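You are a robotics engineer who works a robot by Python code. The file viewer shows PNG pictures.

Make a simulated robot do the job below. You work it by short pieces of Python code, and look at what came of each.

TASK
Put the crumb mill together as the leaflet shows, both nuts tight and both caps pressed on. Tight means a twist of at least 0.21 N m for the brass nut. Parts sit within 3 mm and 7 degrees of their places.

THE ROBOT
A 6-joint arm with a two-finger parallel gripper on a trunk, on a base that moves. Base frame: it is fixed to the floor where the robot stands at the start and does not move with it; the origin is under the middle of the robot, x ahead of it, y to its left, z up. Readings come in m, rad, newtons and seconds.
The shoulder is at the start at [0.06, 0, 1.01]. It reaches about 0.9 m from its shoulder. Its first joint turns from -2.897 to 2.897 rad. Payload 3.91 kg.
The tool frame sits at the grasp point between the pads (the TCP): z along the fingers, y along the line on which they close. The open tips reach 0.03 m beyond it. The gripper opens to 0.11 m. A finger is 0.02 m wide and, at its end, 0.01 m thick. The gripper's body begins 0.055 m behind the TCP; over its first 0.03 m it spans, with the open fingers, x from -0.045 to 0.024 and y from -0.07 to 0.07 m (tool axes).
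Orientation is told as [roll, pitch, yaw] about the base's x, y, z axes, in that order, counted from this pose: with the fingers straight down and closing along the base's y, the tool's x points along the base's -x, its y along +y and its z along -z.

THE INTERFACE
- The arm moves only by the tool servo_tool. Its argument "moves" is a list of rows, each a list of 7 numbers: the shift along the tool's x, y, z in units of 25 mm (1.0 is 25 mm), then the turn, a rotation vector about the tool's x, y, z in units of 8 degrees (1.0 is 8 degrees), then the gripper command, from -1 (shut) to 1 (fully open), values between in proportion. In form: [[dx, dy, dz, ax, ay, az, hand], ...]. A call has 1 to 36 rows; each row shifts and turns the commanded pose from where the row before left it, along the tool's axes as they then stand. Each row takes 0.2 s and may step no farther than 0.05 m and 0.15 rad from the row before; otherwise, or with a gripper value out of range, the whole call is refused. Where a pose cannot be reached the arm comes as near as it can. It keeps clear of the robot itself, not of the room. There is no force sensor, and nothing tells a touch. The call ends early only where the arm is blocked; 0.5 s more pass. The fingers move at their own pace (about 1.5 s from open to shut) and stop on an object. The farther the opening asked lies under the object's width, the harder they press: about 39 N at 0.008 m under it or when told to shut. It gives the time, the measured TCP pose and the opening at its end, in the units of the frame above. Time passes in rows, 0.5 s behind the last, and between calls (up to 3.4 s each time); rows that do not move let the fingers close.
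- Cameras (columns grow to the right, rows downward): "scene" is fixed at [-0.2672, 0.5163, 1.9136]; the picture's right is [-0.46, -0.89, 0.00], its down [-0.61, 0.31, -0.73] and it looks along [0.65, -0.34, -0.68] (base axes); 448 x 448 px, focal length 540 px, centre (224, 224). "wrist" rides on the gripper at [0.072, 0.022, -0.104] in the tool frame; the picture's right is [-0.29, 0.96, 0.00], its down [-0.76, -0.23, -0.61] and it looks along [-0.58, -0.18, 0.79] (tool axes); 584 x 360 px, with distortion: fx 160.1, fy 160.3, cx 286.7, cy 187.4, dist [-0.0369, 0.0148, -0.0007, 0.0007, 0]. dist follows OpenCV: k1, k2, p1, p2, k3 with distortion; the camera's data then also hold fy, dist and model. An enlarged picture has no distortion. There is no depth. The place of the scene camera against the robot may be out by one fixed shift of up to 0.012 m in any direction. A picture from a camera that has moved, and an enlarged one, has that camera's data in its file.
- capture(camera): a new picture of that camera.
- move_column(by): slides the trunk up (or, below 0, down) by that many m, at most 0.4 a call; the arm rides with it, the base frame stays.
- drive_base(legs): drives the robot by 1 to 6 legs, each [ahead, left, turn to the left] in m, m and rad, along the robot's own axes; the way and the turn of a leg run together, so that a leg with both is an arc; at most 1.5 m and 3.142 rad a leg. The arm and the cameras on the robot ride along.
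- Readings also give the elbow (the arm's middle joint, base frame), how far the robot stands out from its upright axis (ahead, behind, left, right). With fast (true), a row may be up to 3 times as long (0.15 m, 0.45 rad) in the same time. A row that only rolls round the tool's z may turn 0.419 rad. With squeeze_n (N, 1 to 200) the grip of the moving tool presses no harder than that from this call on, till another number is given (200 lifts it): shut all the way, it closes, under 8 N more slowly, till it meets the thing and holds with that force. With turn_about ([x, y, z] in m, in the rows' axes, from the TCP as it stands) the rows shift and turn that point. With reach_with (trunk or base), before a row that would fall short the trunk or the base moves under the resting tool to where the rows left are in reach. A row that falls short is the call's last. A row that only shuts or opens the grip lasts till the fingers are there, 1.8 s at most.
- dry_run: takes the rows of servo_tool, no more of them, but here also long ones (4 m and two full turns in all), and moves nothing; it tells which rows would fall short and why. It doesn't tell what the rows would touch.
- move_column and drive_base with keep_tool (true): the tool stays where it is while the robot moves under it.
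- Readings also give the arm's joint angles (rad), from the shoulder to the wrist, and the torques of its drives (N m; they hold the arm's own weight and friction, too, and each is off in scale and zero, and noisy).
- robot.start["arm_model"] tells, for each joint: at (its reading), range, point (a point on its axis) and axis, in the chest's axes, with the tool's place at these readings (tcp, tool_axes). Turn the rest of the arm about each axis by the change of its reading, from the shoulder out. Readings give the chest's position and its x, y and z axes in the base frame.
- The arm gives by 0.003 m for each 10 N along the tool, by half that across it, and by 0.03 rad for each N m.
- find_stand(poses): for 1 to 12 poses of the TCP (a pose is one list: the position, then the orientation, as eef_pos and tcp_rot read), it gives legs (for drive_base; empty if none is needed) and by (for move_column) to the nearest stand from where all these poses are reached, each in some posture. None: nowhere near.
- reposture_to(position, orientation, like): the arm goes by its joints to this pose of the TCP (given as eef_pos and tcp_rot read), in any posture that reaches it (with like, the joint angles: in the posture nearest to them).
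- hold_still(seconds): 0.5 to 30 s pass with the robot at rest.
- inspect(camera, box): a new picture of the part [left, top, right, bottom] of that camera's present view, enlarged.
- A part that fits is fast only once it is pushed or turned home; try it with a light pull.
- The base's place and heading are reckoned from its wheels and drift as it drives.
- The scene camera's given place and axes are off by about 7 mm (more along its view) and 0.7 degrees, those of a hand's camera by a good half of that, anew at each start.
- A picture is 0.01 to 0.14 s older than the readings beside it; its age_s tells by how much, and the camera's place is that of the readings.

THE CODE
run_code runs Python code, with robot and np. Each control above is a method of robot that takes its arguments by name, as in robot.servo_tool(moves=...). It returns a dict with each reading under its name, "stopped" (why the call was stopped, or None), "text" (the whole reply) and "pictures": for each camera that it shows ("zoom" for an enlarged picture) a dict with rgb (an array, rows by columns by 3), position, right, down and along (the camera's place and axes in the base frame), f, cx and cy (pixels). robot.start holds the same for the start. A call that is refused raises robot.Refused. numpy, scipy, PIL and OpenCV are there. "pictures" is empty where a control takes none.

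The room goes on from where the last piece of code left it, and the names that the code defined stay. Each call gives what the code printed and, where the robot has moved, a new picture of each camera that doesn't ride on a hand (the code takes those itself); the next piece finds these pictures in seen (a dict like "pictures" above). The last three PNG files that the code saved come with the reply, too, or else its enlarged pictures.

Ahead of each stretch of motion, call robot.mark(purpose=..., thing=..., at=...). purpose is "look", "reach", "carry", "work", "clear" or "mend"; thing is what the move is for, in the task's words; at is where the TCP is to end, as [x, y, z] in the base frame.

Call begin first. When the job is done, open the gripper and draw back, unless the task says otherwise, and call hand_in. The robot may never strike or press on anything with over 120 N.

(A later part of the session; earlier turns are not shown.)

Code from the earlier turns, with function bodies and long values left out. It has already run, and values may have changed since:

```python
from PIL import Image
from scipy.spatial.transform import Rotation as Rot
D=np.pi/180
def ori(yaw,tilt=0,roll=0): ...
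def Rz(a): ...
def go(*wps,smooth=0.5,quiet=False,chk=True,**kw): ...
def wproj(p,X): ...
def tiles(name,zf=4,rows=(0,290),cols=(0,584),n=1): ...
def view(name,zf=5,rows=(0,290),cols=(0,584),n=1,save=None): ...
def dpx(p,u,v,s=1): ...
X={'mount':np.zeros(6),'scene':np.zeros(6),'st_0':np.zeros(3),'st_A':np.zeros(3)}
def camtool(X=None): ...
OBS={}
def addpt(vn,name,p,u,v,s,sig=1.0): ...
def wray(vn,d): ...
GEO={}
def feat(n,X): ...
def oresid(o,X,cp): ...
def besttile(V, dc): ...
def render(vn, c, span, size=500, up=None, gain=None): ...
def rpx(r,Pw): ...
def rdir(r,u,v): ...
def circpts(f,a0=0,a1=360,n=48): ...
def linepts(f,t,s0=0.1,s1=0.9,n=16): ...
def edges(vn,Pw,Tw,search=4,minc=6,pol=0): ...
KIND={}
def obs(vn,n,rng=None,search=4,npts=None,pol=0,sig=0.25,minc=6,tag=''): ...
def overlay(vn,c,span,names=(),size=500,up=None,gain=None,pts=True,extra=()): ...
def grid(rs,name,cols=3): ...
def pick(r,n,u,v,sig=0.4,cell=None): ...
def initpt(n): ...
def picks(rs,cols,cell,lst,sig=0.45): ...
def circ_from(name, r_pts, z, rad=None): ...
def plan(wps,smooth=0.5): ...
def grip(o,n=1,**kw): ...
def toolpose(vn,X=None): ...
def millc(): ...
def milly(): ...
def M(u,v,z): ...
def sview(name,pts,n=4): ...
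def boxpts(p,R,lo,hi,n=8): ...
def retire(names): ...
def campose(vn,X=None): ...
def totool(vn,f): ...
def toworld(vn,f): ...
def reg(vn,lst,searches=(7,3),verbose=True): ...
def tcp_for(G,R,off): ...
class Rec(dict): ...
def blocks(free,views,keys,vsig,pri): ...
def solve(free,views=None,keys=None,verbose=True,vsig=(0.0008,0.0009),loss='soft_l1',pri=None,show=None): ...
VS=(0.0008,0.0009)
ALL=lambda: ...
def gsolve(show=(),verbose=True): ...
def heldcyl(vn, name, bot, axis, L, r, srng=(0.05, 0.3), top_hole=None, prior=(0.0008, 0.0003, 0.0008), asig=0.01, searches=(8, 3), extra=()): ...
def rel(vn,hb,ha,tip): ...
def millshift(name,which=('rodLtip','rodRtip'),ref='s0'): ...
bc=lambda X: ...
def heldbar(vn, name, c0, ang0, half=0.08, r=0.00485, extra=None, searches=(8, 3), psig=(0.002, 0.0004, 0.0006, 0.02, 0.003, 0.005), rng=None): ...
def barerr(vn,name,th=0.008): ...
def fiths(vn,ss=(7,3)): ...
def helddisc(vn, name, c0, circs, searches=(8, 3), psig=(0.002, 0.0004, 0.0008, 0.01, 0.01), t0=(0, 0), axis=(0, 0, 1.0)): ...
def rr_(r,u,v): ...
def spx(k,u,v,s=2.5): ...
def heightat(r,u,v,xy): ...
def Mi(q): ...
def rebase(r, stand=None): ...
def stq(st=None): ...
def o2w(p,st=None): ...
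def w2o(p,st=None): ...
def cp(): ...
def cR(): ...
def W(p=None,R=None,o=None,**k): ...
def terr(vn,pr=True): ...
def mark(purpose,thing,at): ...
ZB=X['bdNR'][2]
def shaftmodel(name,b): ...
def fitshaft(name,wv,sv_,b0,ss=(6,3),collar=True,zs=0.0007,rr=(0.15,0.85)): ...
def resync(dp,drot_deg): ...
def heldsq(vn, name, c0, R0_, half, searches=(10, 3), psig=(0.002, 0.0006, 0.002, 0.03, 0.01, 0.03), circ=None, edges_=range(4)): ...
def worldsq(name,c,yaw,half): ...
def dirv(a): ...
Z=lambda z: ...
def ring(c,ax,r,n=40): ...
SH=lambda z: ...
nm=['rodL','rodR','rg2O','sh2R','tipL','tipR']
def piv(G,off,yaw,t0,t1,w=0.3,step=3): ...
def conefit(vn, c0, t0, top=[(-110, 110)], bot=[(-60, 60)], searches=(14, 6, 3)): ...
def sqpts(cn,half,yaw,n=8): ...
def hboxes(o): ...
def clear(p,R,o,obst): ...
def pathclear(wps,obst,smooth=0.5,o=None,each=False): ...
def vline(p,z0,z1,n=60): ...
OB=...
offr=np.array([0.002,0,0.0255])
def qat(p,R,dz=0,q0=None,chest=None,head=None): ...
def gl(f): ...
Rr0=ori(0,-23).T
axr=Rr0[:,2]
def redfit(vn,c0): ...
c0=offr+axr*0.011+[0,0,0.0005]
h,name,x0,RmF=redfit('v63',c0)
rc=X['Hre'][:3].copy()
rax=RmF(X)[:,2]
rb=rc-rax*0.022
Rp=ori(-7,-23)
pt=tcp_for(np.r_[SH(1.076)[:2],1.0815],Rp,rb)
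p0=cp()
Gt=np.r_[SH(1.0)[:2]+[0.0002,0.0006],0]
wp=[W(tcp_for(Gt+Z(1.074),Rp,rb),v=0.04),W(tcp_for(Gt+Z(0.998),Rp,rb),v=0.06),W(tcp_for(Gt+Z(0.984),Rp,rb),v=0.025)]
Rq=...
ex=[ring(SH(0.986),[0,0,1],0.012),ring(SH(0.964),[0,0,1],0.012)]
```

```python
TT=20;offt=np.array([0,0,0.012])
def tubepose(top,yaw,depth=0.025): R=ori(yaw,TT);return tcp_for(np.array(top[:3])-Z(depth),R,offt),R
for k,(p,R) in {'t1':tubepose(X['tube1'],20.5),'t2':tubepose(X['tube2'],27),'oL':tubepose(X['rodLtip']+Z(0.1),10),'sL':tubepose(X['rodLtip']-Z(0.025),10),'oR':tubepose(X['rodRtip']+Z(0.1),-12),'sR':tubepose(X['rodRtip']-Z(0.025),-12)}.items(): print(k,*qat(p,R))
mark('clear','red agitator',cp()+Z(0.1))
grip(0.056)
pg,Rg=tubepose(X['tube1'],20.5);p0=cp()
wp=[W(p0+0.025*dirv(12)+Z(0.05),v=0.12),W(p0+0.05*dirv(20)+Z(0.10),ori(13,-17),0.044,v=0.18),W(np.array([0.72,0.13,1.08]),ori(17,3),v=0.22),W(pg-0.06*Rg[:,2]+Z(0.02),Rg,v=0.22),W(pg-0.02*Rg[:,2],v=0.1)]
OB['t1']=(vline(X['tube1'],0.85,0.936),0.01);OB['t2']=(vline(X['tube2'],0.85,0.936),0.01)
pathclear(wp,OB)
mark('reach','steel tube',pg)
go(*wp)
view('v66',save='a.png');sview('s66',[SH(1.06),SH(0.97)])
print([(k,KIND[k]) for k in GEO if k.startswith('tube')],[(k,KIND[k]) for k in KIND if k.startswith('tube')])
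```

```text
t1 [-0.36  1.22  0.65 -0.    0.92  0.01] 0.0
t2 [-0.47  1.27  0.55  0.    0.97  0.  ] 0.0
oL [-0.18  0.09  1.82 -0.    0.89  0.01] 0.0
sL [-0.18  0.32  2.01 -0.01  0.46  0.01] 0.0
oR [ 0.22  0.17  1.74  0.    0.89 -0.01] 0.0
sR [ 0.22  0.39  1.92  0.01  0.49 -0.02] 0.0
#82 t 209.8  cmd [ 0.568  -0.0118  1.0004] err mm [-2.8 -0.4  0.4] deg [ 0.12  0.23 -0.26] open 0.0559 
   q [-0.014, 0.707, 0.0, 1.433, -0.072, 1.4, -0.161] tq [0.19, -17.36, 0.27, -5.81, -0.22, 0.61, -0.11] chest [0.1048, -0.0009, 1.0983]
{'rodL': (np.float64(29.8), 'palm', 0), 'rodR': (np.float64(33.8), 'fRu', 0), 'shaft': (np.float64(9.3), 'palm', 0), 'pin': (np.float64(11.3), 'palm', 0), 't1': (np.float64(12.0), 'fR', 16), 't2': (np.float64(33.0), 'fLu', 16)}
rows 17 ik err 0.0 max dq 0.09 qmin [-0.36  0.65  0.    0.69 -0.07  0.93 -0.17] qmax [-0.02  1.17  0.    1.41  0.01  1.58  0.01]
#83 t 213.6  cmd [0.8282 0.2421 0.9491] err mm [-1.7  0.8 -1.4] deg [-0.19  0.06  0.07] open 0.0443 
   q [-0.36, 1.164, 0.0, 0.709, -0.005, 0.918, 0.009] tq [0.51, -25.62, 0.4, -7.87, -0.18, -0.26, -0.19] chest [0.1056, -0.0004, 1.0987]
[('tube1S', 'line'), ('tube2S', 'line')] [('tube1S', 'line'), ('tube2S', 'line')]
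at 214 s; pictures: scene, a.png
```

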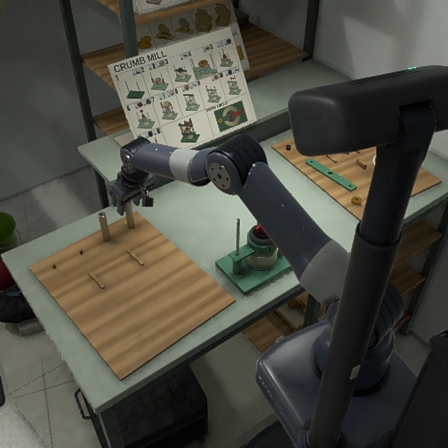

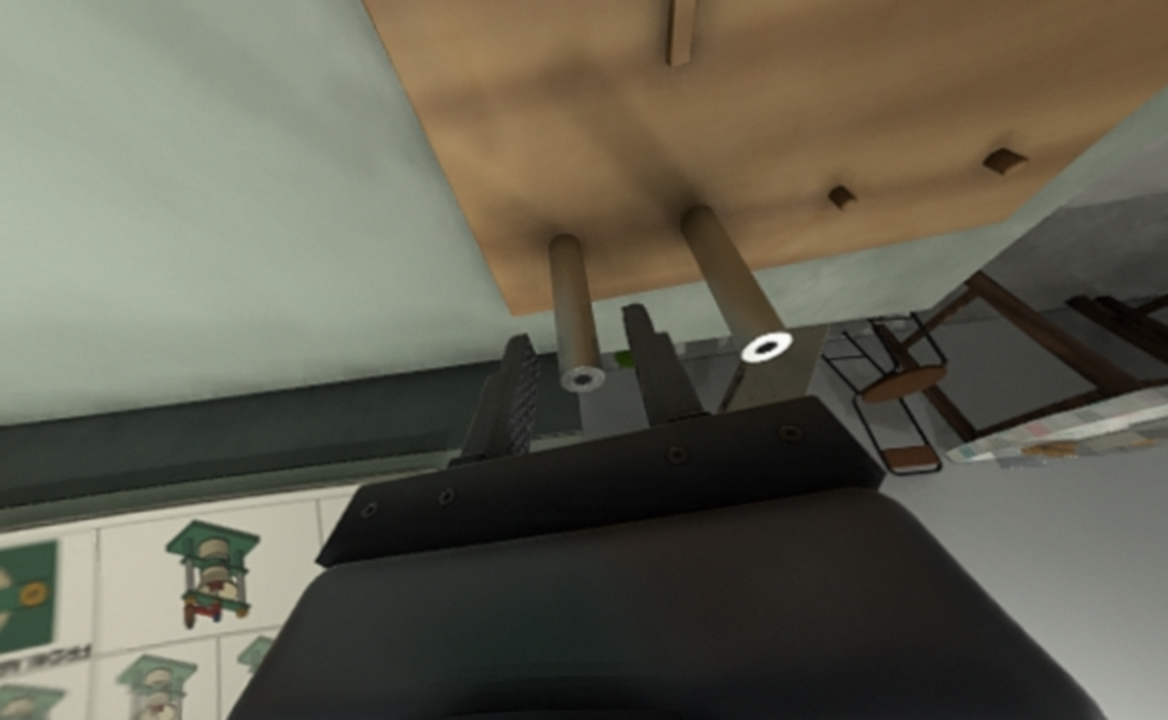

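```python
for t in ('tube1','tube2'):
    KIND[t+'H']='circ';GEO[t+'H']=(lambda t:lambda X:np.r_[X[t][:3],X['grr'][1]])(t)
    KIND[t+'F']='circ';GEO[t+'F']=(lambda t:lambda X:np.r_[X[t][:2],ZB+0.0003,X['tur'][0]])(t)
TB=[('tube1S',(0.1,0.9),dict(sig=0.4,minc=4)),('tube2S',(0.1,0.9),dict(sig=0.4,minc=4)),('tube1H',None,dict(npts=18,sig=0.4)),('tube2H',None,dict(npts=18,sig=0.4)),('tube1F','near',dict(npts=12,sig=0.6,minc=3)),('tube2F','near',dict(npts=12,sig=0.6,minc=3))]
reg('v66',TB,searches=(10,4));print(totool('v66',X['tube1'][:3]-Z(0.025)))
tn=[n for n,_,_ in TB]
grid([overlay('v66',X['tube1'][:3]-Z(0.04),0.13,tn,600,up=[0,0,1],gain=1.5),overlay('v66',X['tube1'][:3],0.04,tn,600,up=[0,0,1],gain=1.5),overlay('v66',X['tube1'][:3]-Z(0.09),0.04,tn,600,up=[0,0,1],gain=1.8)],'b.png',3)
z=robot.inspect(camera='wrist',box=[60,245,160,330])['pictures']['zoom'];Image.fromarray(z['rgb'][::-1,::-1]).resize((1200,int(1200*z['rgb'].shape[0]/z['rgb'].shape[1])),Image.BICUBIC).save('c.png')
```

```text
vw_v66 [ 1.44  0.11 -3.07  4.89 -7.59  0.74] +- [0.22 0.17 0.18 0.94 1.49 0.94]
cost 154.7 n 123 bad: {('v66', 'tube1H'): 5.4, ('v66', 'tube2H'): 5.0, ('v66', 'tube1F'): 2.4, ('v66', 'tube2F'): 1.6, 'vw_v66': 3.5}
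v66 tool [0.8274 0.253  0.9446] -cmd mm [-0.9   0.84 -4.42] deg [-0.04 -0.4   0.02]
[-0.0018 -0.001   0.028 ]
at 214 s; pictures: b.png, c.png
```

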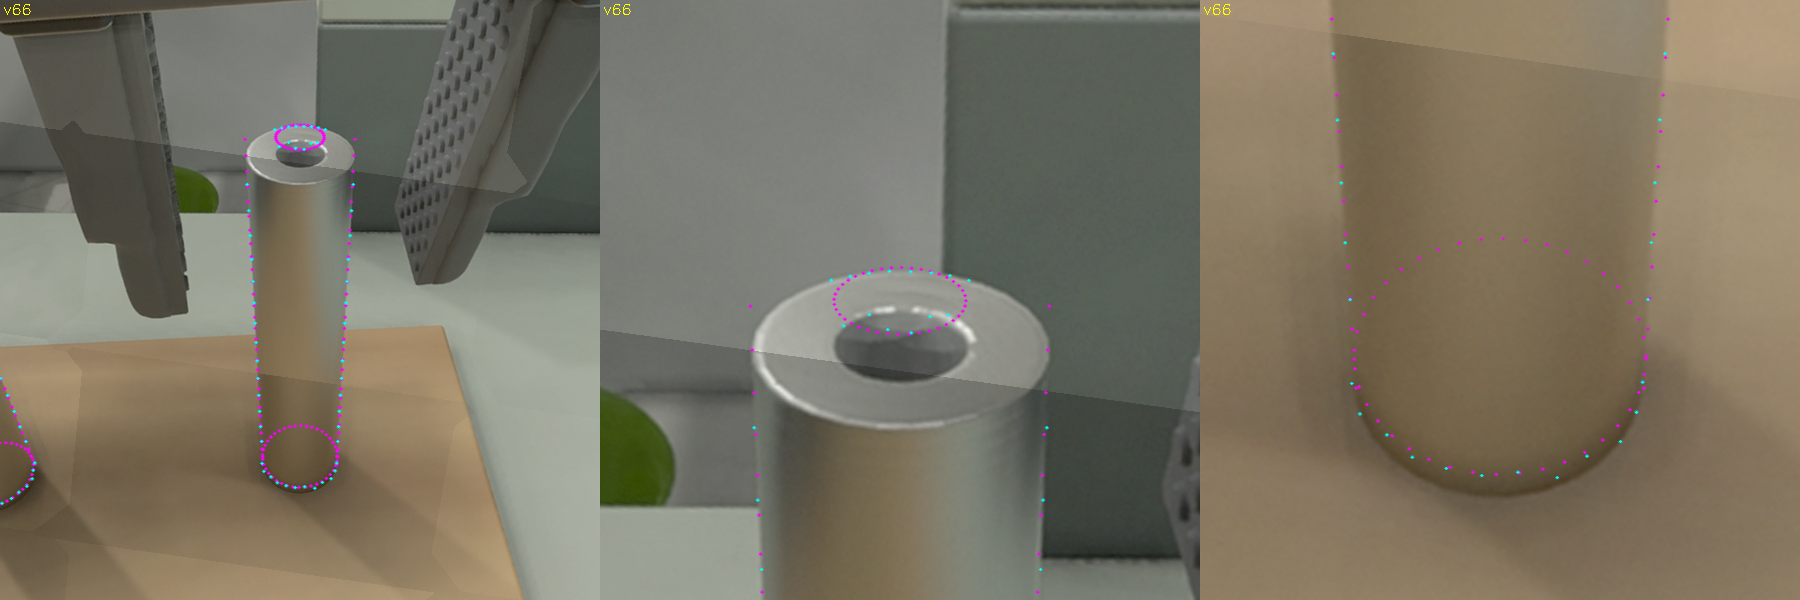

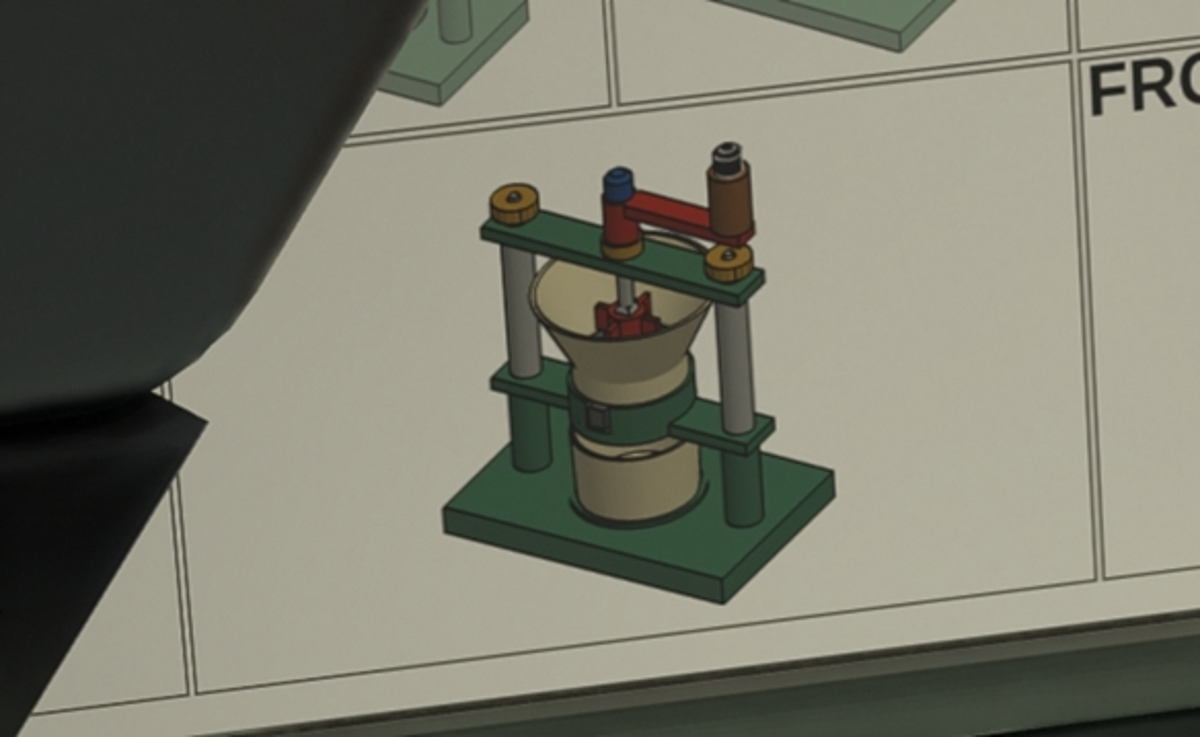

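```python
r1=overlay('v66',X['tube1'][:3],0.04,[],600,up=[0,0,1]);o_,d_=rr_(r1,303,345)
for k in [k for k in OBS if k[0]=='v66']: del OBS[k]
pick(r1,'tube1',303,345,0.5);X['vw_v66']=np.zeros(6)
solve(['vw_v66'],views=['v66'],pri={},vsig=VS)
TB2=[t for t in TB if not t[0].endswith('F')]
reg('v66',TB2,searches=(4,3));print(totool('v66',X['tube1'][:3]-Z(0.025)))
grid([overlay('v66',X['tube2'][:3],0.04,tn,600,up=[0,0,1],gain=1.),overlay('v66',X['tube1'][:3],0.04,tn,600,up=[0,0,1],gain=1.5),overlay('v66',X['tube1'][:3]-Z(0.09),0.04,tn,600,up=[0,0,1],gain=1.8)],'b.png',3)
```

```text
vw_v66 [ 1.5   0.58  1.68  0.56 -0.03  0.43] +- [0.74 0.2  0.48 1.07 0.78 0.94]
cost 5.7 n 18 bad: {}
vw_v66 [2.24 0.58 1.34 1.13 0.01 0.21] +- [0.12 0.13 0.1  0.65 0.72 0.75]
cost 16.2 n 108 bad: {}
v66 tool [0.8276 0.2531 0.9482] -cmd mm [-0.64  0.99 -0.86] deg [-0.26  0.03 -0.  ]
[-0.0006 -0.001   0.0313]
at 214 s; pictures: b.png
```

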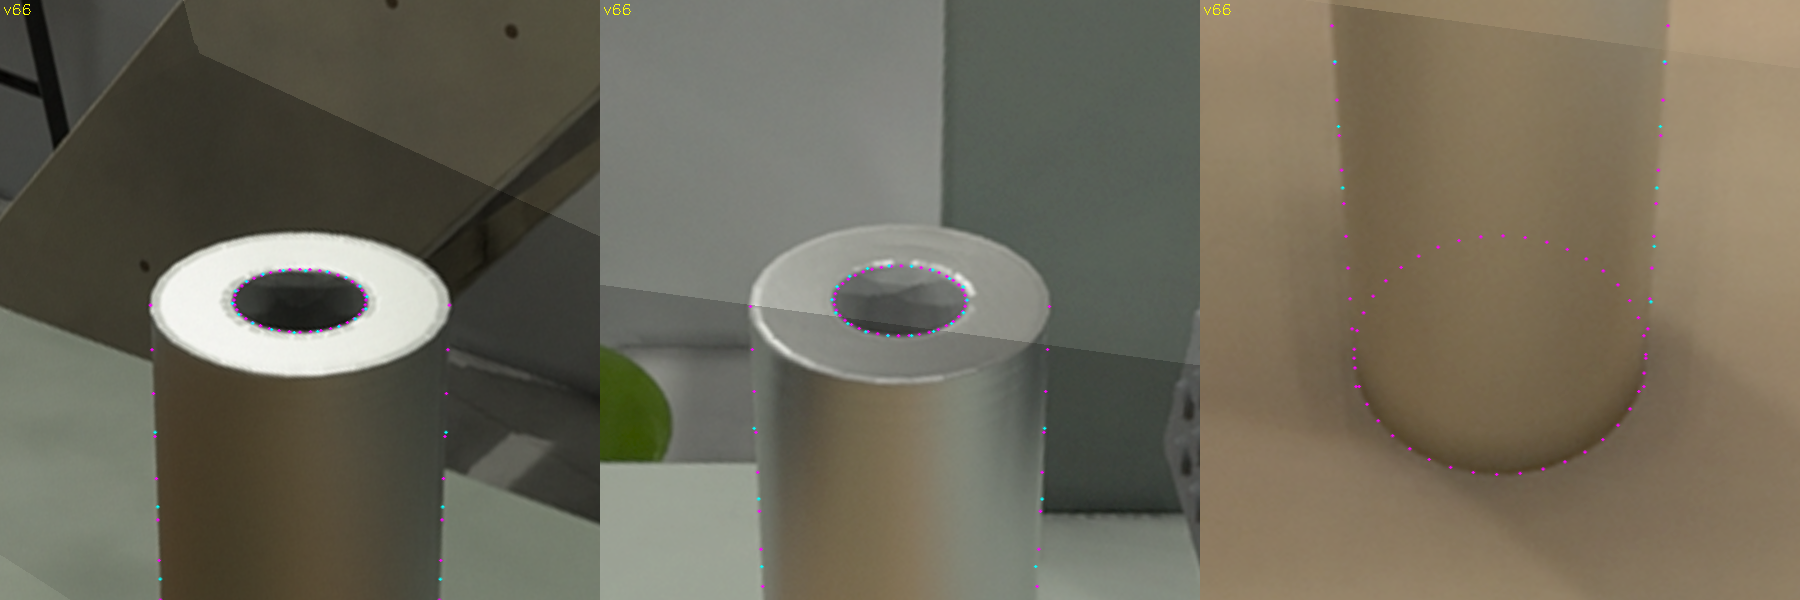

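```python
e=terr('v66',False)
go(W(pg-e*[0.8,0.8,0.5],o=0.034,v=0.06),smooth=0.3)
grip(0.012,squeeze_n=25)
view('v67');reg('v67',TB2,searches=(10,4,3));print(totool('v67',X['tube1'][:3]-Z(0.025)))
mark('carry','steel tube',tubepose(X['rodRtip']-Z(0.025),-12)[0])
go(W(cp()+Z(0.04),v=0.08),smooth=0.3)
view('v68',save='a.png')
axt=ori(0,TT).T@[0,0,1];LT=0.096
b0=totool('v67',X['tube1'][:3]-Z(LT));print(b0)
tb,ta=heldcyl('v68','Htu',b0,axt,LT,0.0099,srng=[(0.05,0.55)],top_hole=0.0044,extra=[('B',(-60,60))],searches=(6,3))
grid([overlay('hv68',tb+ta*0.05,0.12,['HtuS','HtuT','HtuB'],600,up=ta,gain=1.5),overlay('hv68',tb+ta*LT,0.04,['HtuS','HtuT','HtuB'],600,up=ta,gain=1.5),overlay('hv68',tb,0.04,['HtuS','HtuT','HtuB'],600,up=ta,gain=1.8)],'b.png',3)
```

```text
rows 4 ik err 0.0 max dq 0.02 qmin [-0.36  1.18  0.    0.66 -0.    0.92  0.  ] qmax [-0.36  1.22  0.    0.69 -0.    0.92  0.01]
#84 t 214.9  cmd [0.8351 0.2437 0.9307] err mm [-0.5  0.3 -0.7] deg [ 0.09 -0.09  0.15] open 0.0343 
   q [-0.356, 1.211, 0.0, 0.672, 0.0, 0.906, 0.002] tq [0.01, -26.43, 0.46, -7.11, -0.26, -0.43, -0.08] chest [0.1056, -0.0004, 1.0987]
#85 t 216.0  cmd [0.8351 0.2437 0.9307] err mm [-1.8  1.5 -1.1] deg [-0.21  0.11  0.07] open 0.0196 
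   q [-0.358, 1.213, 0.0, 0.668, -0.003, 0.911, 0.005] tq [0.44, -26.21, 0.35, -7.27, -0.06, -0.33, -0.22] chest [0.1056, -0.0004, 1.0987]
vw_v67 [ 1.33  1.31 -1.74  0.25 -0.41 -0.06] +- [0.12 0.11 0.1  0.61 0.78 0.75]
cost 78.5 n 93 bad: {('v67', 'tube1H'): 2.9, ('v67', 'tube2H'): 3.7, 'vw_v67': 1.6}
v67 tool [0.834  0.2546 0.9269] -cmd mm [-1.2   0.84 -3.78] deg [-0.16  0.11  0.07]
[-0.0018 -0.0003  0.0091]
rows 4 ik err 0.0 max dq 0.03 qmin [-0.36  1.17  0.    0.64 -0.    0.93  0.  ] qmax [-0.36  1.21  0.    0.66 -0.    0.99  0.  ]
#86 t 217.1  cmd [0.8351 0.2437 0.9707] err mm [-2.   0.6 -0.5] deg [-0.25  0.22  0.07] open 0.0196 
   q [-0.358, 1.161, 0.0, 0.644, -0.002, 0.988, 0.005] tq [0.11, -25.93, 0.5, -8.32, -0.29, -0.34, -0.11] chest [0.1056, -0.0004, 1.0987]
[ 0.0223 -0.0001  0.0758]
Htu [24.68  0.29 75.52 38.16 -7.55] +- [0.09 0.06 0.32 4.98 1.84]
cost 26.3 n 63 bad: {('hv68', 'HtuT'): 1.7, 'p': 2.3}
at 217 s; pictures: scene, a.png, b.png
```

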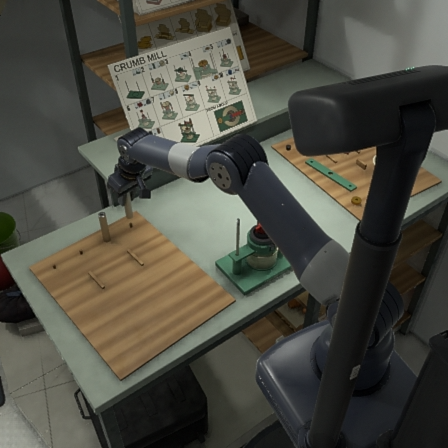

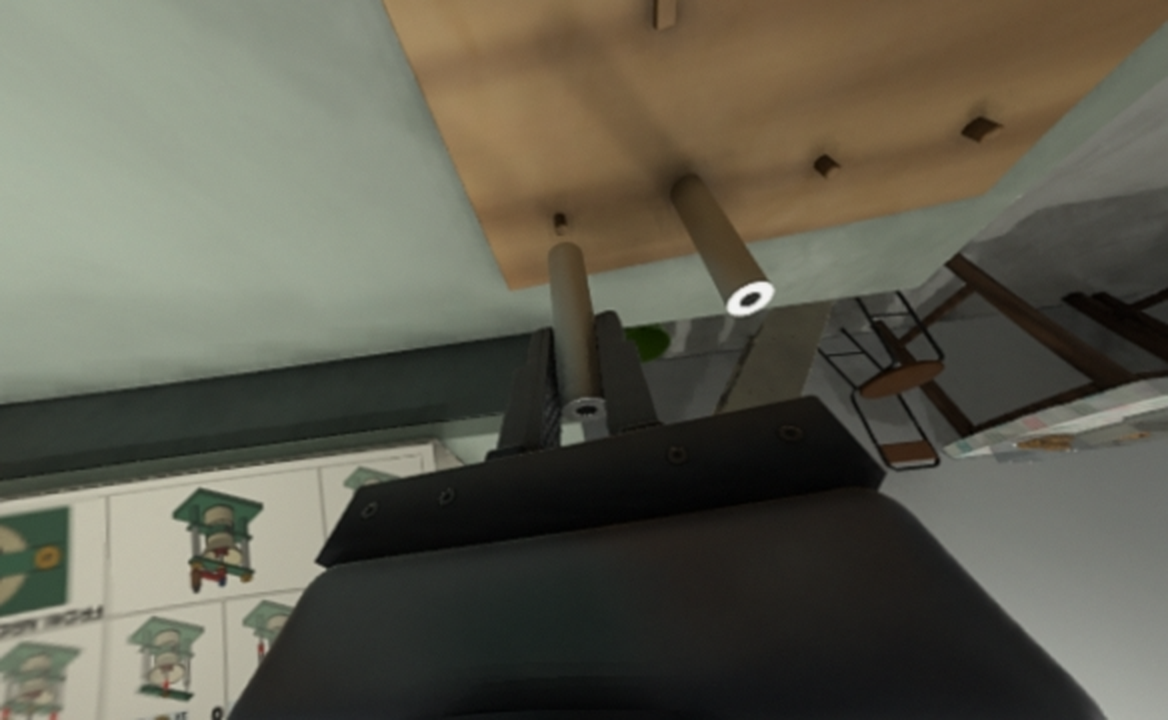

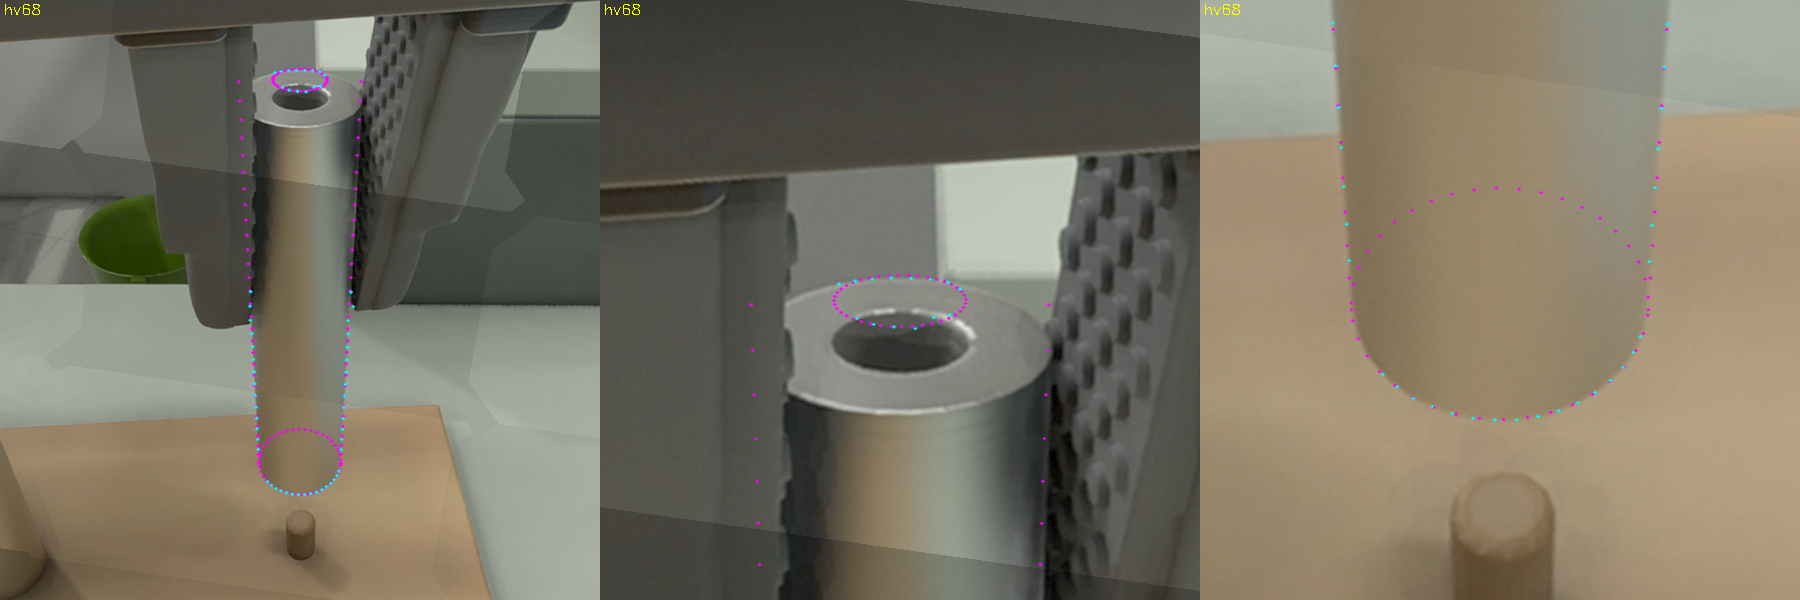

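```python
r1=overlay('hv68',tb+ta*LT,0.04,[],600,up=ta);dtop=rdir(r1,301,342)
for k in [k for k in OBS if k[0]=='v67']: del OBS[k]
X['vw_v67']=np.zeros(6);OBS[('v67','seed')]=('v67','pt','tube1',dtop[None],0.001)
solve(['vw_v67'],views=['v67'],pri={},vsig=VS,verbose=False);del OBS[('v67','seed')]
reg('v67',TB2[1:]+[('tube1S',(0.1,0.5),dict(sig=0.4,minc=4))],searches=(3,3));
b0=totool('v67',X['tube1'][:3]-Z(LT));print(b0)
tb,ta=heldcyl('v68','Htu',b0,axt,LT,0.0099,srng=[(0.05,0.45)],top_hole=0.0044,extra=[('B',(-60,60))],searches=(3,3),prior=(0.0008,0.0003,0.0005))
print(ta,axt)
grid([overlay('v67',X['tube2'][:3],0.04,tn,600,up=[0,0,1],gain=1.),overlay('hv68',tb+ta*LT,0.04,['HtuS','HtuT','HtuB'],600,up=ta,gain=1.5),overlay('hv68',tb,0.04,['HtuS','HtuT','HtuB'],600,up=ta,gain=1.8)],'b.png',3)
```

```text
vw_v67 [ 1.45  1.09  1.1  -0.1  -0.29  1.89] +- [0.14 0.17 0.09 0.56 0.73 1.33]
cost 28.4 n 106 bad: {}
vw_v67 [ 1.49  1.07  1.1  -0.06 -0.18  2.03] +- [0.14 0.18 0.08 0.56 0.71 1.37]
cost 26.4 n 105 bad: {}
v67 tool [0.8341 0.2545 0.9297] -cmd mm [-1.09  0.81 -0.97] deg [-0.18  0.12  0.19]
[ 0.0234 -0.      0.0785]
Htu [23.98  0.06 77.54 -7.43  0.33] +- [0.08 0.05 0.28 3.66 1.07]
cost 3.6 n 69 bad: {}
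Htu [23.98  0.06 77.56 -7.02  0.03] +- [0.08 0.05 0.28 3.65 1.08]
cost 3.6 n 69 bad: {}
[-0.3354  0.     -0.9421] [-0.342   0.     -0.9397]
at 217 s; pictures: b.png
```

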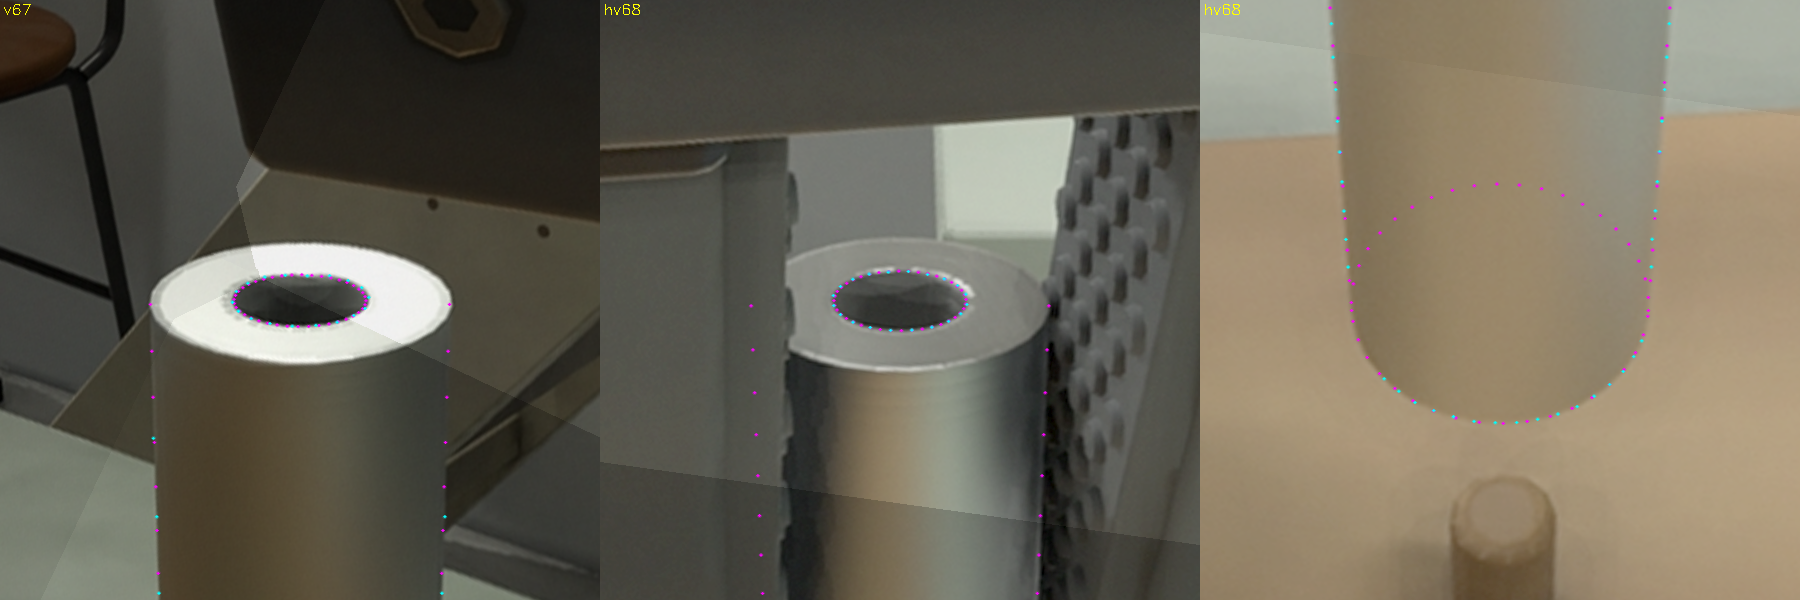

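```python
def upright(yaw,ta):
    R=ori(yaw,TT);a=R@ta;rv=np.cross(a,[0,0,1]);return Rot.from_rotvec(rv).as_matrix()@R
Rp=upright(-12,ta);pt=tcp_for(X['rodRtip']+Z(0.005),Rp,tb);p0=cp()
wp=[W(np.array([0.79,0.17,1.08]),ori(14,TT),v=0.22),W(np.array([0.64,-0.03,1.15]),ori(-6,TT),v=0.24),W(pt+Z(0.014),Rp,v=0.16),W(pt,v=0.05)]
del OB['t1'];pathclear(wp,OB);go(*wp)
view('v69',save='a.png')
RODS=[('rodL',(0.45,0.9)),('rodR',(0.45,0.85))]
reg('v69',RODS+[('tipL',None,dict(npts=14,sig=0.5)),('rg2O',(120,240),dict(sig=0.5))],searches=(9,4,3))
tb,ta=heldcyl('v69','Htu',tb,ta,LT,0.0099,srng=[(0.05,0.45)],top_hole=0.0044,extra=[('B',(-60,60))],searches=(3,3),prior=(0.0004,0.0003,0.0003))
d,a=rel('v69',tb,ta,X['rodRtip'])
sview('s69',[X['rodRtip']])
ex=[ring(toworld('v69',tb),[0,0,1],0.0099)]
grid([overlay('v69',X['rodRtip'],0.05,nm,600,up=[0,0,1],gain=1.3,extra=ex),overlay('v69',X['rodLtip'],0.05,nm,600,up=[0,0,1],gain=1.3),overlay('s69',X['rodRtip'],0.05,nm,600,up=[0,0,1],gain=1.3,extra=ex)],'b.png',3)
```

```text
{'rodL': (np.float64(124.7), 'cam', 6), 'rodR': (np.float64(53.7), 'fL', 15), 'shaft': (np.float64(68.7), 'fL', 15), 'pin': (np.float64(66.6), 'fL', 15), 't2': (np.float64(59.8), 'fL', 0)}
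rows 16 ik err 0.0 max dq 0.12 qmin [-0.35  0.17  0.    0.66 -0.03  0.9  -0.01] qmax [0.23 1.14 0.   1.73 0.01 1.01 0.07]
#87 t 221.4  cmd [ 0.5637 -0.094   1.1315] err mm [-1.1 -1.7 -1.5] deg [ 0.05 -0.01  0.28] open 0.0196 
   q [0.229, 0.171, 0.0, 1.737, 0.01, 0.892, -0.024] tq [0.19, -9.75, 0.25, -7.72, -0.25, -0.47, -0.15] chest [0.1051, -0.0011, 1.0987]
no edges v69 rodL
no edges v69 tipL
no edges v69 rodL
no edges v69 tipL
no edges v69 rodL
no edges v69 tipL
vw_v69 [ 1.07  0.73  0.74  0.31 -0.42  0.2 ] +- [0.22 0.2  0.44 0.75 0.84 0.8 ]
cost 3.9 n 75 bad: {}
v69 tool [ 0.5671 -0.0873  1.1305] -cmd mm [-0.48 -0.47 -0.98] deg [0.04 0.01 0.25]
Htu [24.06  0.07 77.34 -1.11  0.67] +- [0.08 0.05 0.26 3.21 1.18]
cost 13.1 n 67 bad: {('hv69', 'HtuT'): 1.6}
Htu [24.06  0.06 77.35 -1.02  0.82] +- [0.08 0.05 0.26 3.21 1.2 ]
cost 13.4 n 67 bad: {('hv69', 'HtuT'): 1.6}
bottom-tip mm [-0.64 -0.37  4.19] axis tilt deg [-0.04  0.02]
at 221 s; pictures: scene, a.png, b.png
```

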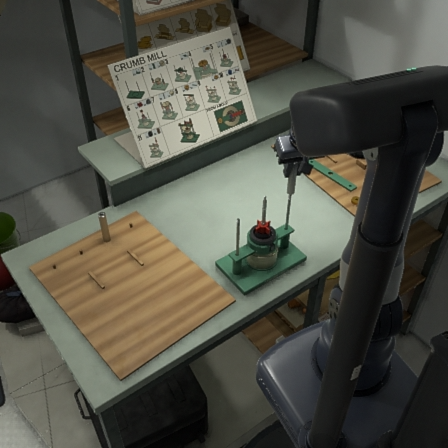

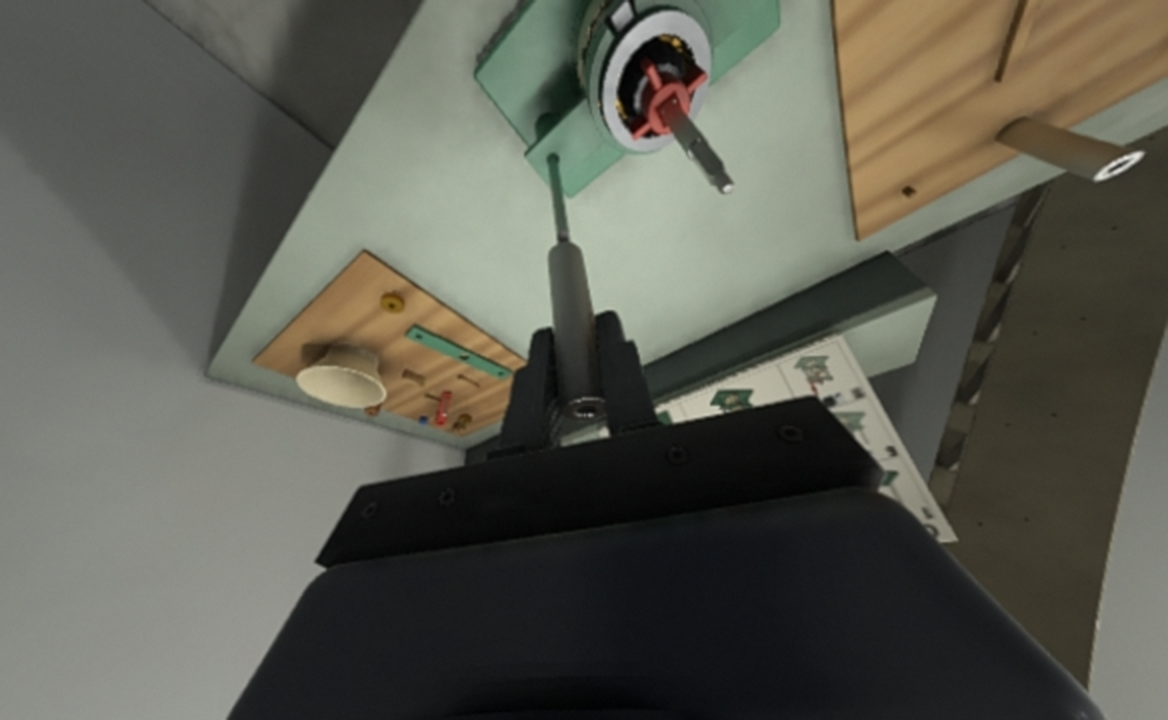

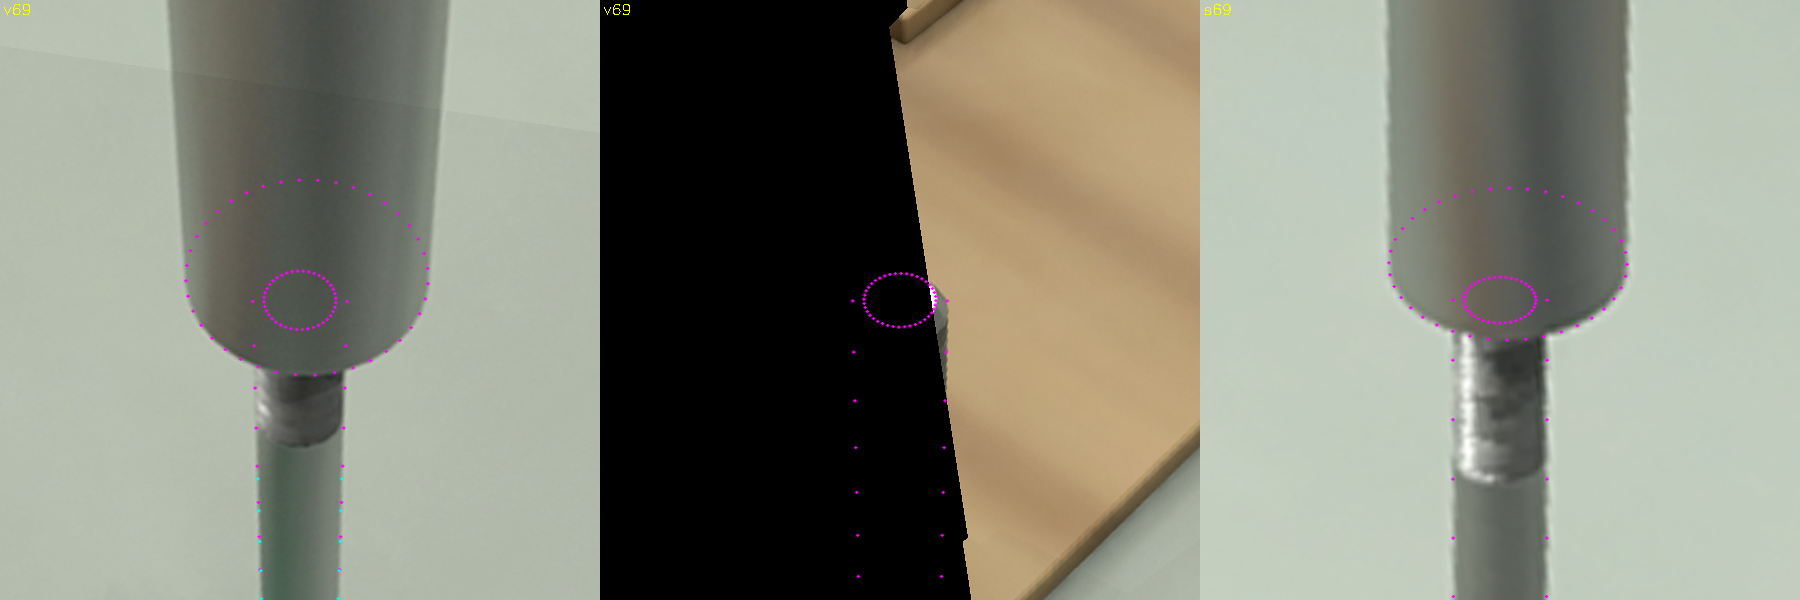

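```python
def tubedown(vn,d,rod):
    global tb,ta
    p=cp()+np.r_[d[:2],0]
    go(W(p,T=0.25),W(p+Z(d[2]-0.010),v=0.025),smooth=0.25)
    view(vn);b1,a1=heldcyl(vn,'Htu',tb,ta,LT,0.0099,srng=[(0.05,0.45)],top_hole=0.0044,extra=[('B',(-60,60))],searches=(4,3),prior=(0.001,0.0005,0.002))
    print('slip mm',((b1-tb)*1000).round(2),'axis',((a1-ta)/D).round(2))
    return b1,a1
b1,a1=tubedown('v70',d,'R')
grid([overlay('hv70',tb+ta*LT,0.04,['HtuS','HtuT','HtuB'],600,up=ta,gain=1.5),overlay('hv70',tb,0.04,['HtuS','HtuT','HtuB'],600,up=ta,gain=1.4),overlay('v70',X['rodRtip']-Z(0.01),0.05,nm,600,up=[0,0,1],gain=1.3)],'b.png',3)
```

```text
rows 6 ik err 0.0 max dq 0.01 qmin [ 0.22  0.17  0.    1.73  0.    0.85 -0.01] qmax [ 0.22  0.19  0.    1.76  0.    0.9  -0.01]
#88 t 222.9  cmd [ 0.5644 -0.0936  1.1173] err mm [-1.2 -0.4  0.1] deg [ 0.05 -0.01  0.28] open 0.0196 
   q [0.225, 0.19, 0.0, 1.761, 0.009, 0.848, -0.021] tq [0.61, -10.68, 0.49, -7.39, -0.14, -0.42, -0.15] chest [0.1051, -0.0011, 1.0987]
Htu [24.08  0.07 77.15 -2.46  0.59] +- [0.09 0.06 0.33 3.97 1.28]
cost 13.2 n 65 bad: {('hv70', 'HtuT'): 1.6}
slip mm [ 0.03  0.01 -0.2 ] axis [ 0.13  0.03 -0.05]
at 223 s; pictures: scene, b.png
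```

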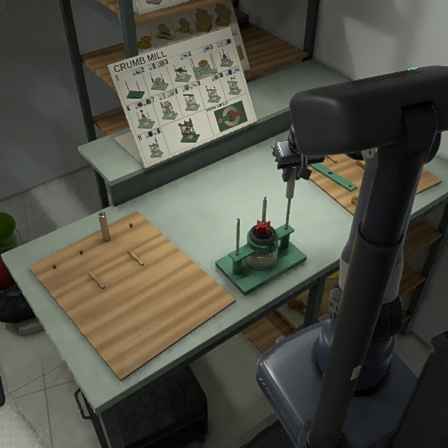

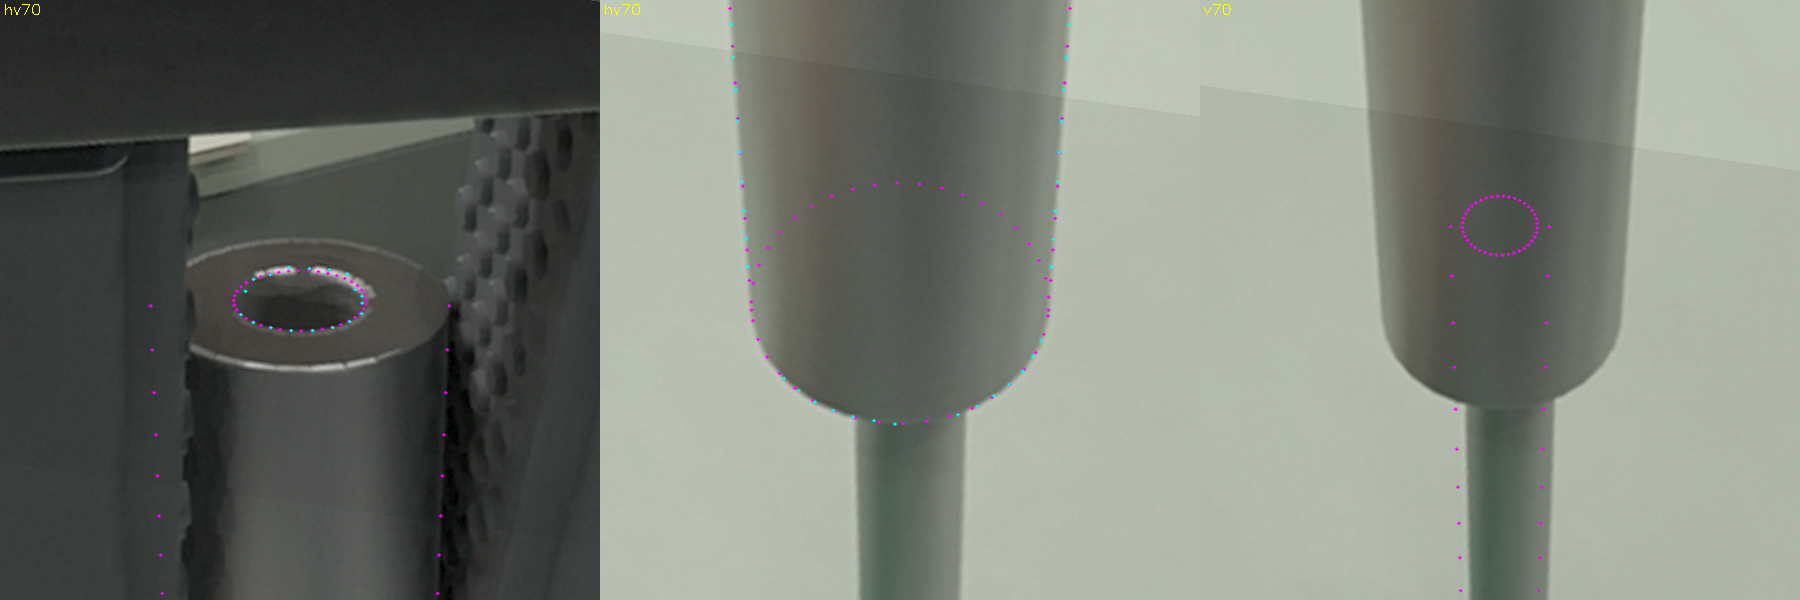

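```python
p=cp()-0.0005*cR()[:,1];zb=(cp()+cR()@tb)[2]
go(W(p-Z(0.006),v=0.03),W(p+Z(0.931-zb),v=0.08),W(p+Z(0.9256-zb),v=0.025),smooth=0.3)
view('v71',save='a.png');sview('s71',[X['rodRtip'],X['rodRtip']-Z(0.1)])
b1,a1=heldcyl('v71','Htu',tb,ta,LT,0.0099,srng=[(0.05,0.45)],top_hole=None,extra=[('B',(-60,60))],searches=(4,3),prior=(0.001,0.0005,0.002));print('slip',(b1-tb)*1000)
ex=[ring(np.r_[X['rodRtip'][:2],z],[0,0,1],0.0099) for z in (0.9245,1.020)]
grid([overlay('hv71',tb+ta*LT,0.05,['HtuS','HtuT','HtuB'],600,up=ta,gain=1.5),overlay('hv71',tb,0.04,['HtuS','HtuT','HtuB'],600,up=ta,gain=1.4),overlay('s71',X['rodRtip']-Z(0.07),0.12,nm,600,up=[0,0,1],gain=1.3,extra=ex)],'b.png',3)
```

```text
rows 10 ik err 0.0 max dq 0.05 qmin [ 0.22  0.19  0.    1.76  0.    0.5  -0.02] qmax [ 0.22  0.39  0.    1.91  0.01  0.85 -0.01]
#89 t 225.4  cmd [ 0.5643 -0.0941  1.0065] err mm [-1.7 -0.7 -1.3] deg [ 0.03 -0.12  0.28] open 0.0196 
   q [0.229, 0.389, 0.0, 1.918, 0.017, 0.49, -0.033] tq [-0.08, -12.01, 0.57, -6.21, -0.28, -0.25, -0.13] chest [0.1052, -0.0012, 1.0987]
Htu [24.24  0.15 77.38  1.2  -2.86] +- [0.19 0.1  0.69 9.12 3.08]
cost 12.3 n 45 bad: {('hv71', 'HtuB'): 1.7}
slip [0.1824 0.0835 0.0366]
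at 225 s; pictures: scene, a.png, b.png
```

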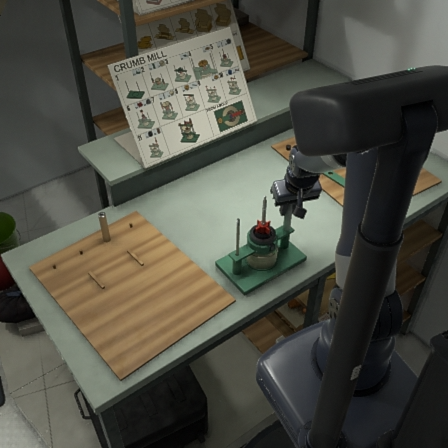

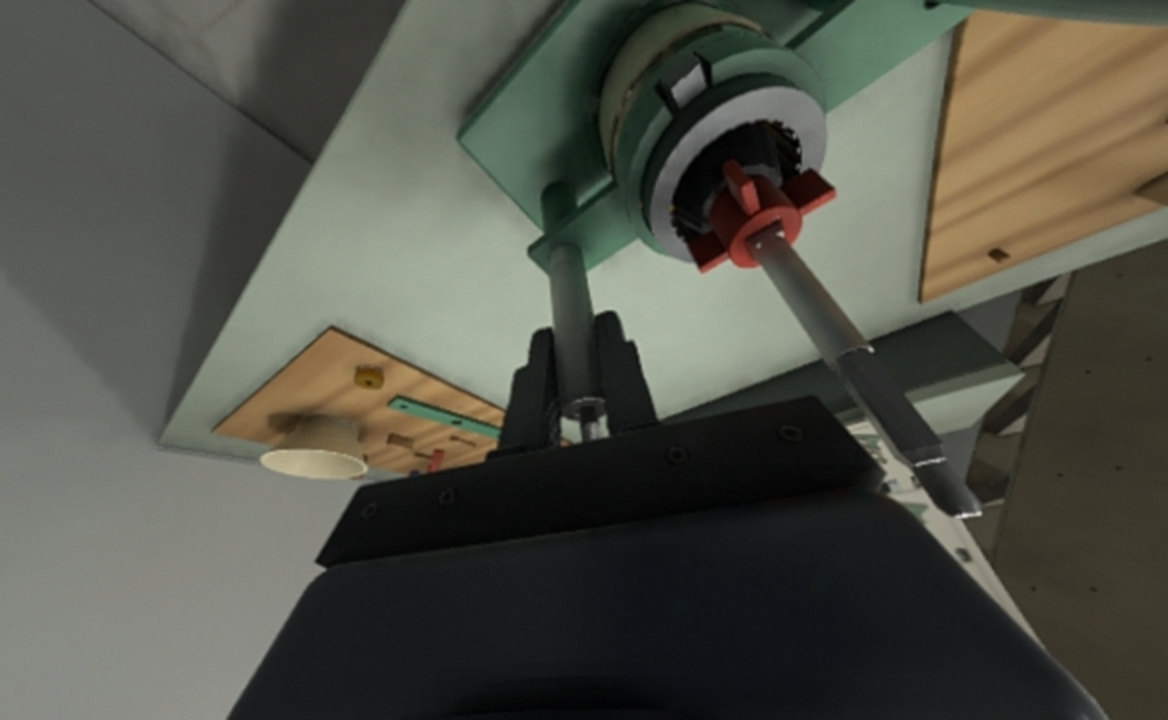

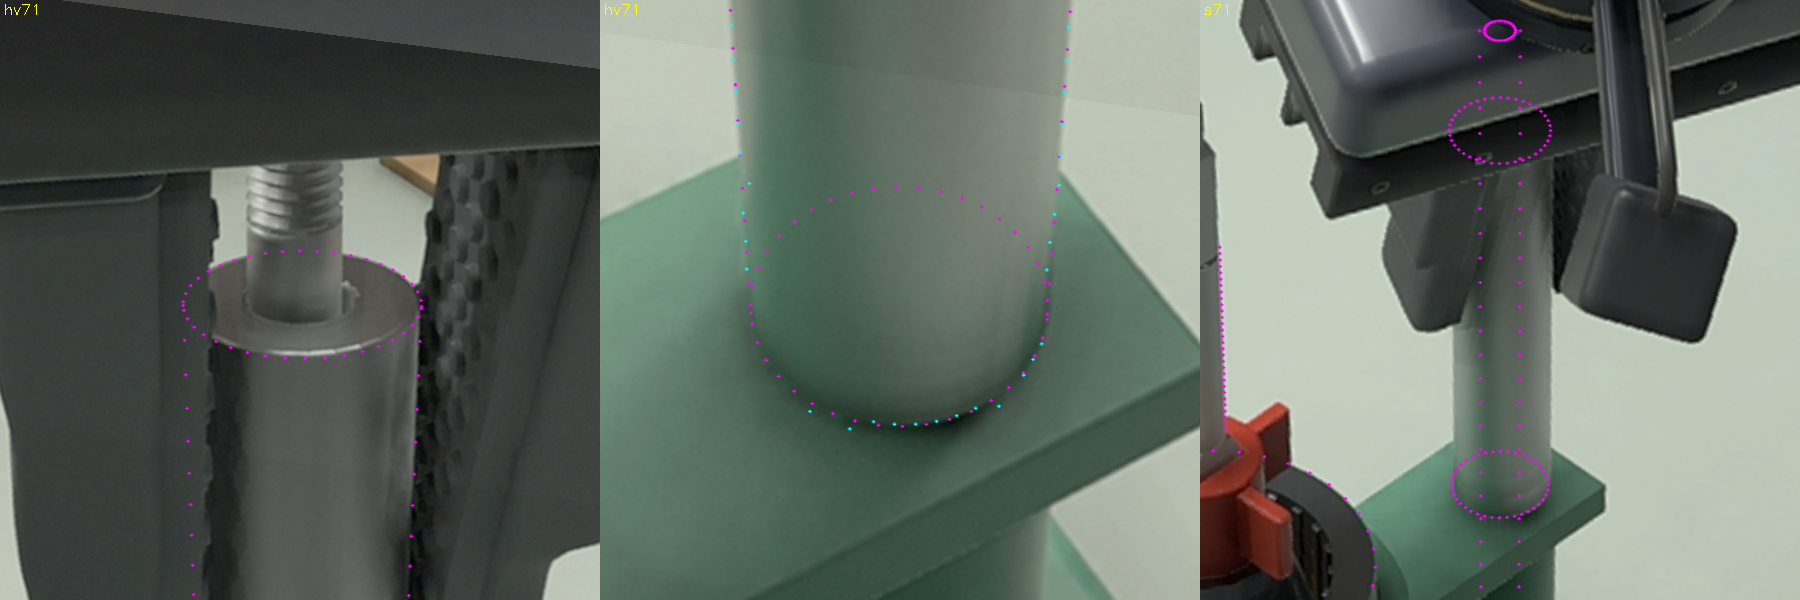

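```python
mark('clear','steel tube',cp()+Z(0.09))
grip(0.034)
pg,Rg=tubepose(X['tube2'],27);p0=cp()
OB['tR']=(vline(X['rodRtip'],0.93,1.012),0.01)
wp=[W(p0+[0.002,0,0.085],o=0.042,v=0.15),W(np.array([0.66,0.0,1.115]),ori(0,TT),v=0.22),W(pg-0.07*Rg[:,2]+Z(0.02),Rg,v=0.25),W(pg-0.02*Rg[:,2],v=0.1)]
pathclear(wp,OB)
mark('reach','steel tube',pg)
go(*wp)
view('v72',save='a.png')
r1=overlay('v72',X['tube2'][:3],0.04,tn,600,up=[0,0,1]);grid([r1],'b.png',1)
```

```text
#90 t 225.9  cmd [ 0.5643 -0.0941  1.0065] err mm [-1.8 -0.5 -1.3] deg [-0.04  0.07 -0.1 ] open 0.0344 
   q [0.227, 0.389, 0.0, 1.918, 0.01, 0.492, -0.019] tq [0.3, -12.51, 0.35, -5.91, -0.09, -0.22, -0.19] chest [0.1052, -0.0012, 1.0987]
{'rodL': (np.float64(91.2), 'palm', 0), 'rodR': (np.float64(11.6), 'fR', 3), 'shaft': (np.float64(14.1), 'palm', 0), 'pin': (np.float64(16.1), 'palm', 0), 't2': (np.float64(11.0), 'fR', 17), 'tR': (np.float64(11.0), 'fR', 1)}
rows 19 ik err 0.0 max dq 0.15 qmin [-0.47  0.26  0.    0.6  -0.02  0.52 -0.01] qmax [0.22 1.22 0.   1.9  0.01 1.02 0.06]
#91 t 230.8  cmd [0.8094 0.3186 0.9491] err mm [-1.5  0.4  0.9] deg [ 0.14  0.07 -0.24] open 0.0425 
   q [-0.466, 1.208, 0.0, 0.618, 0.003, 0.967, 0.005] tq [0.24, -26.88, 0.67, -7.75, -0.17, -0.42, -0.12] chest [0.1048, 0.0006, 1.0985]
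at 231 s; pictures: scene, a.png, b.png
```

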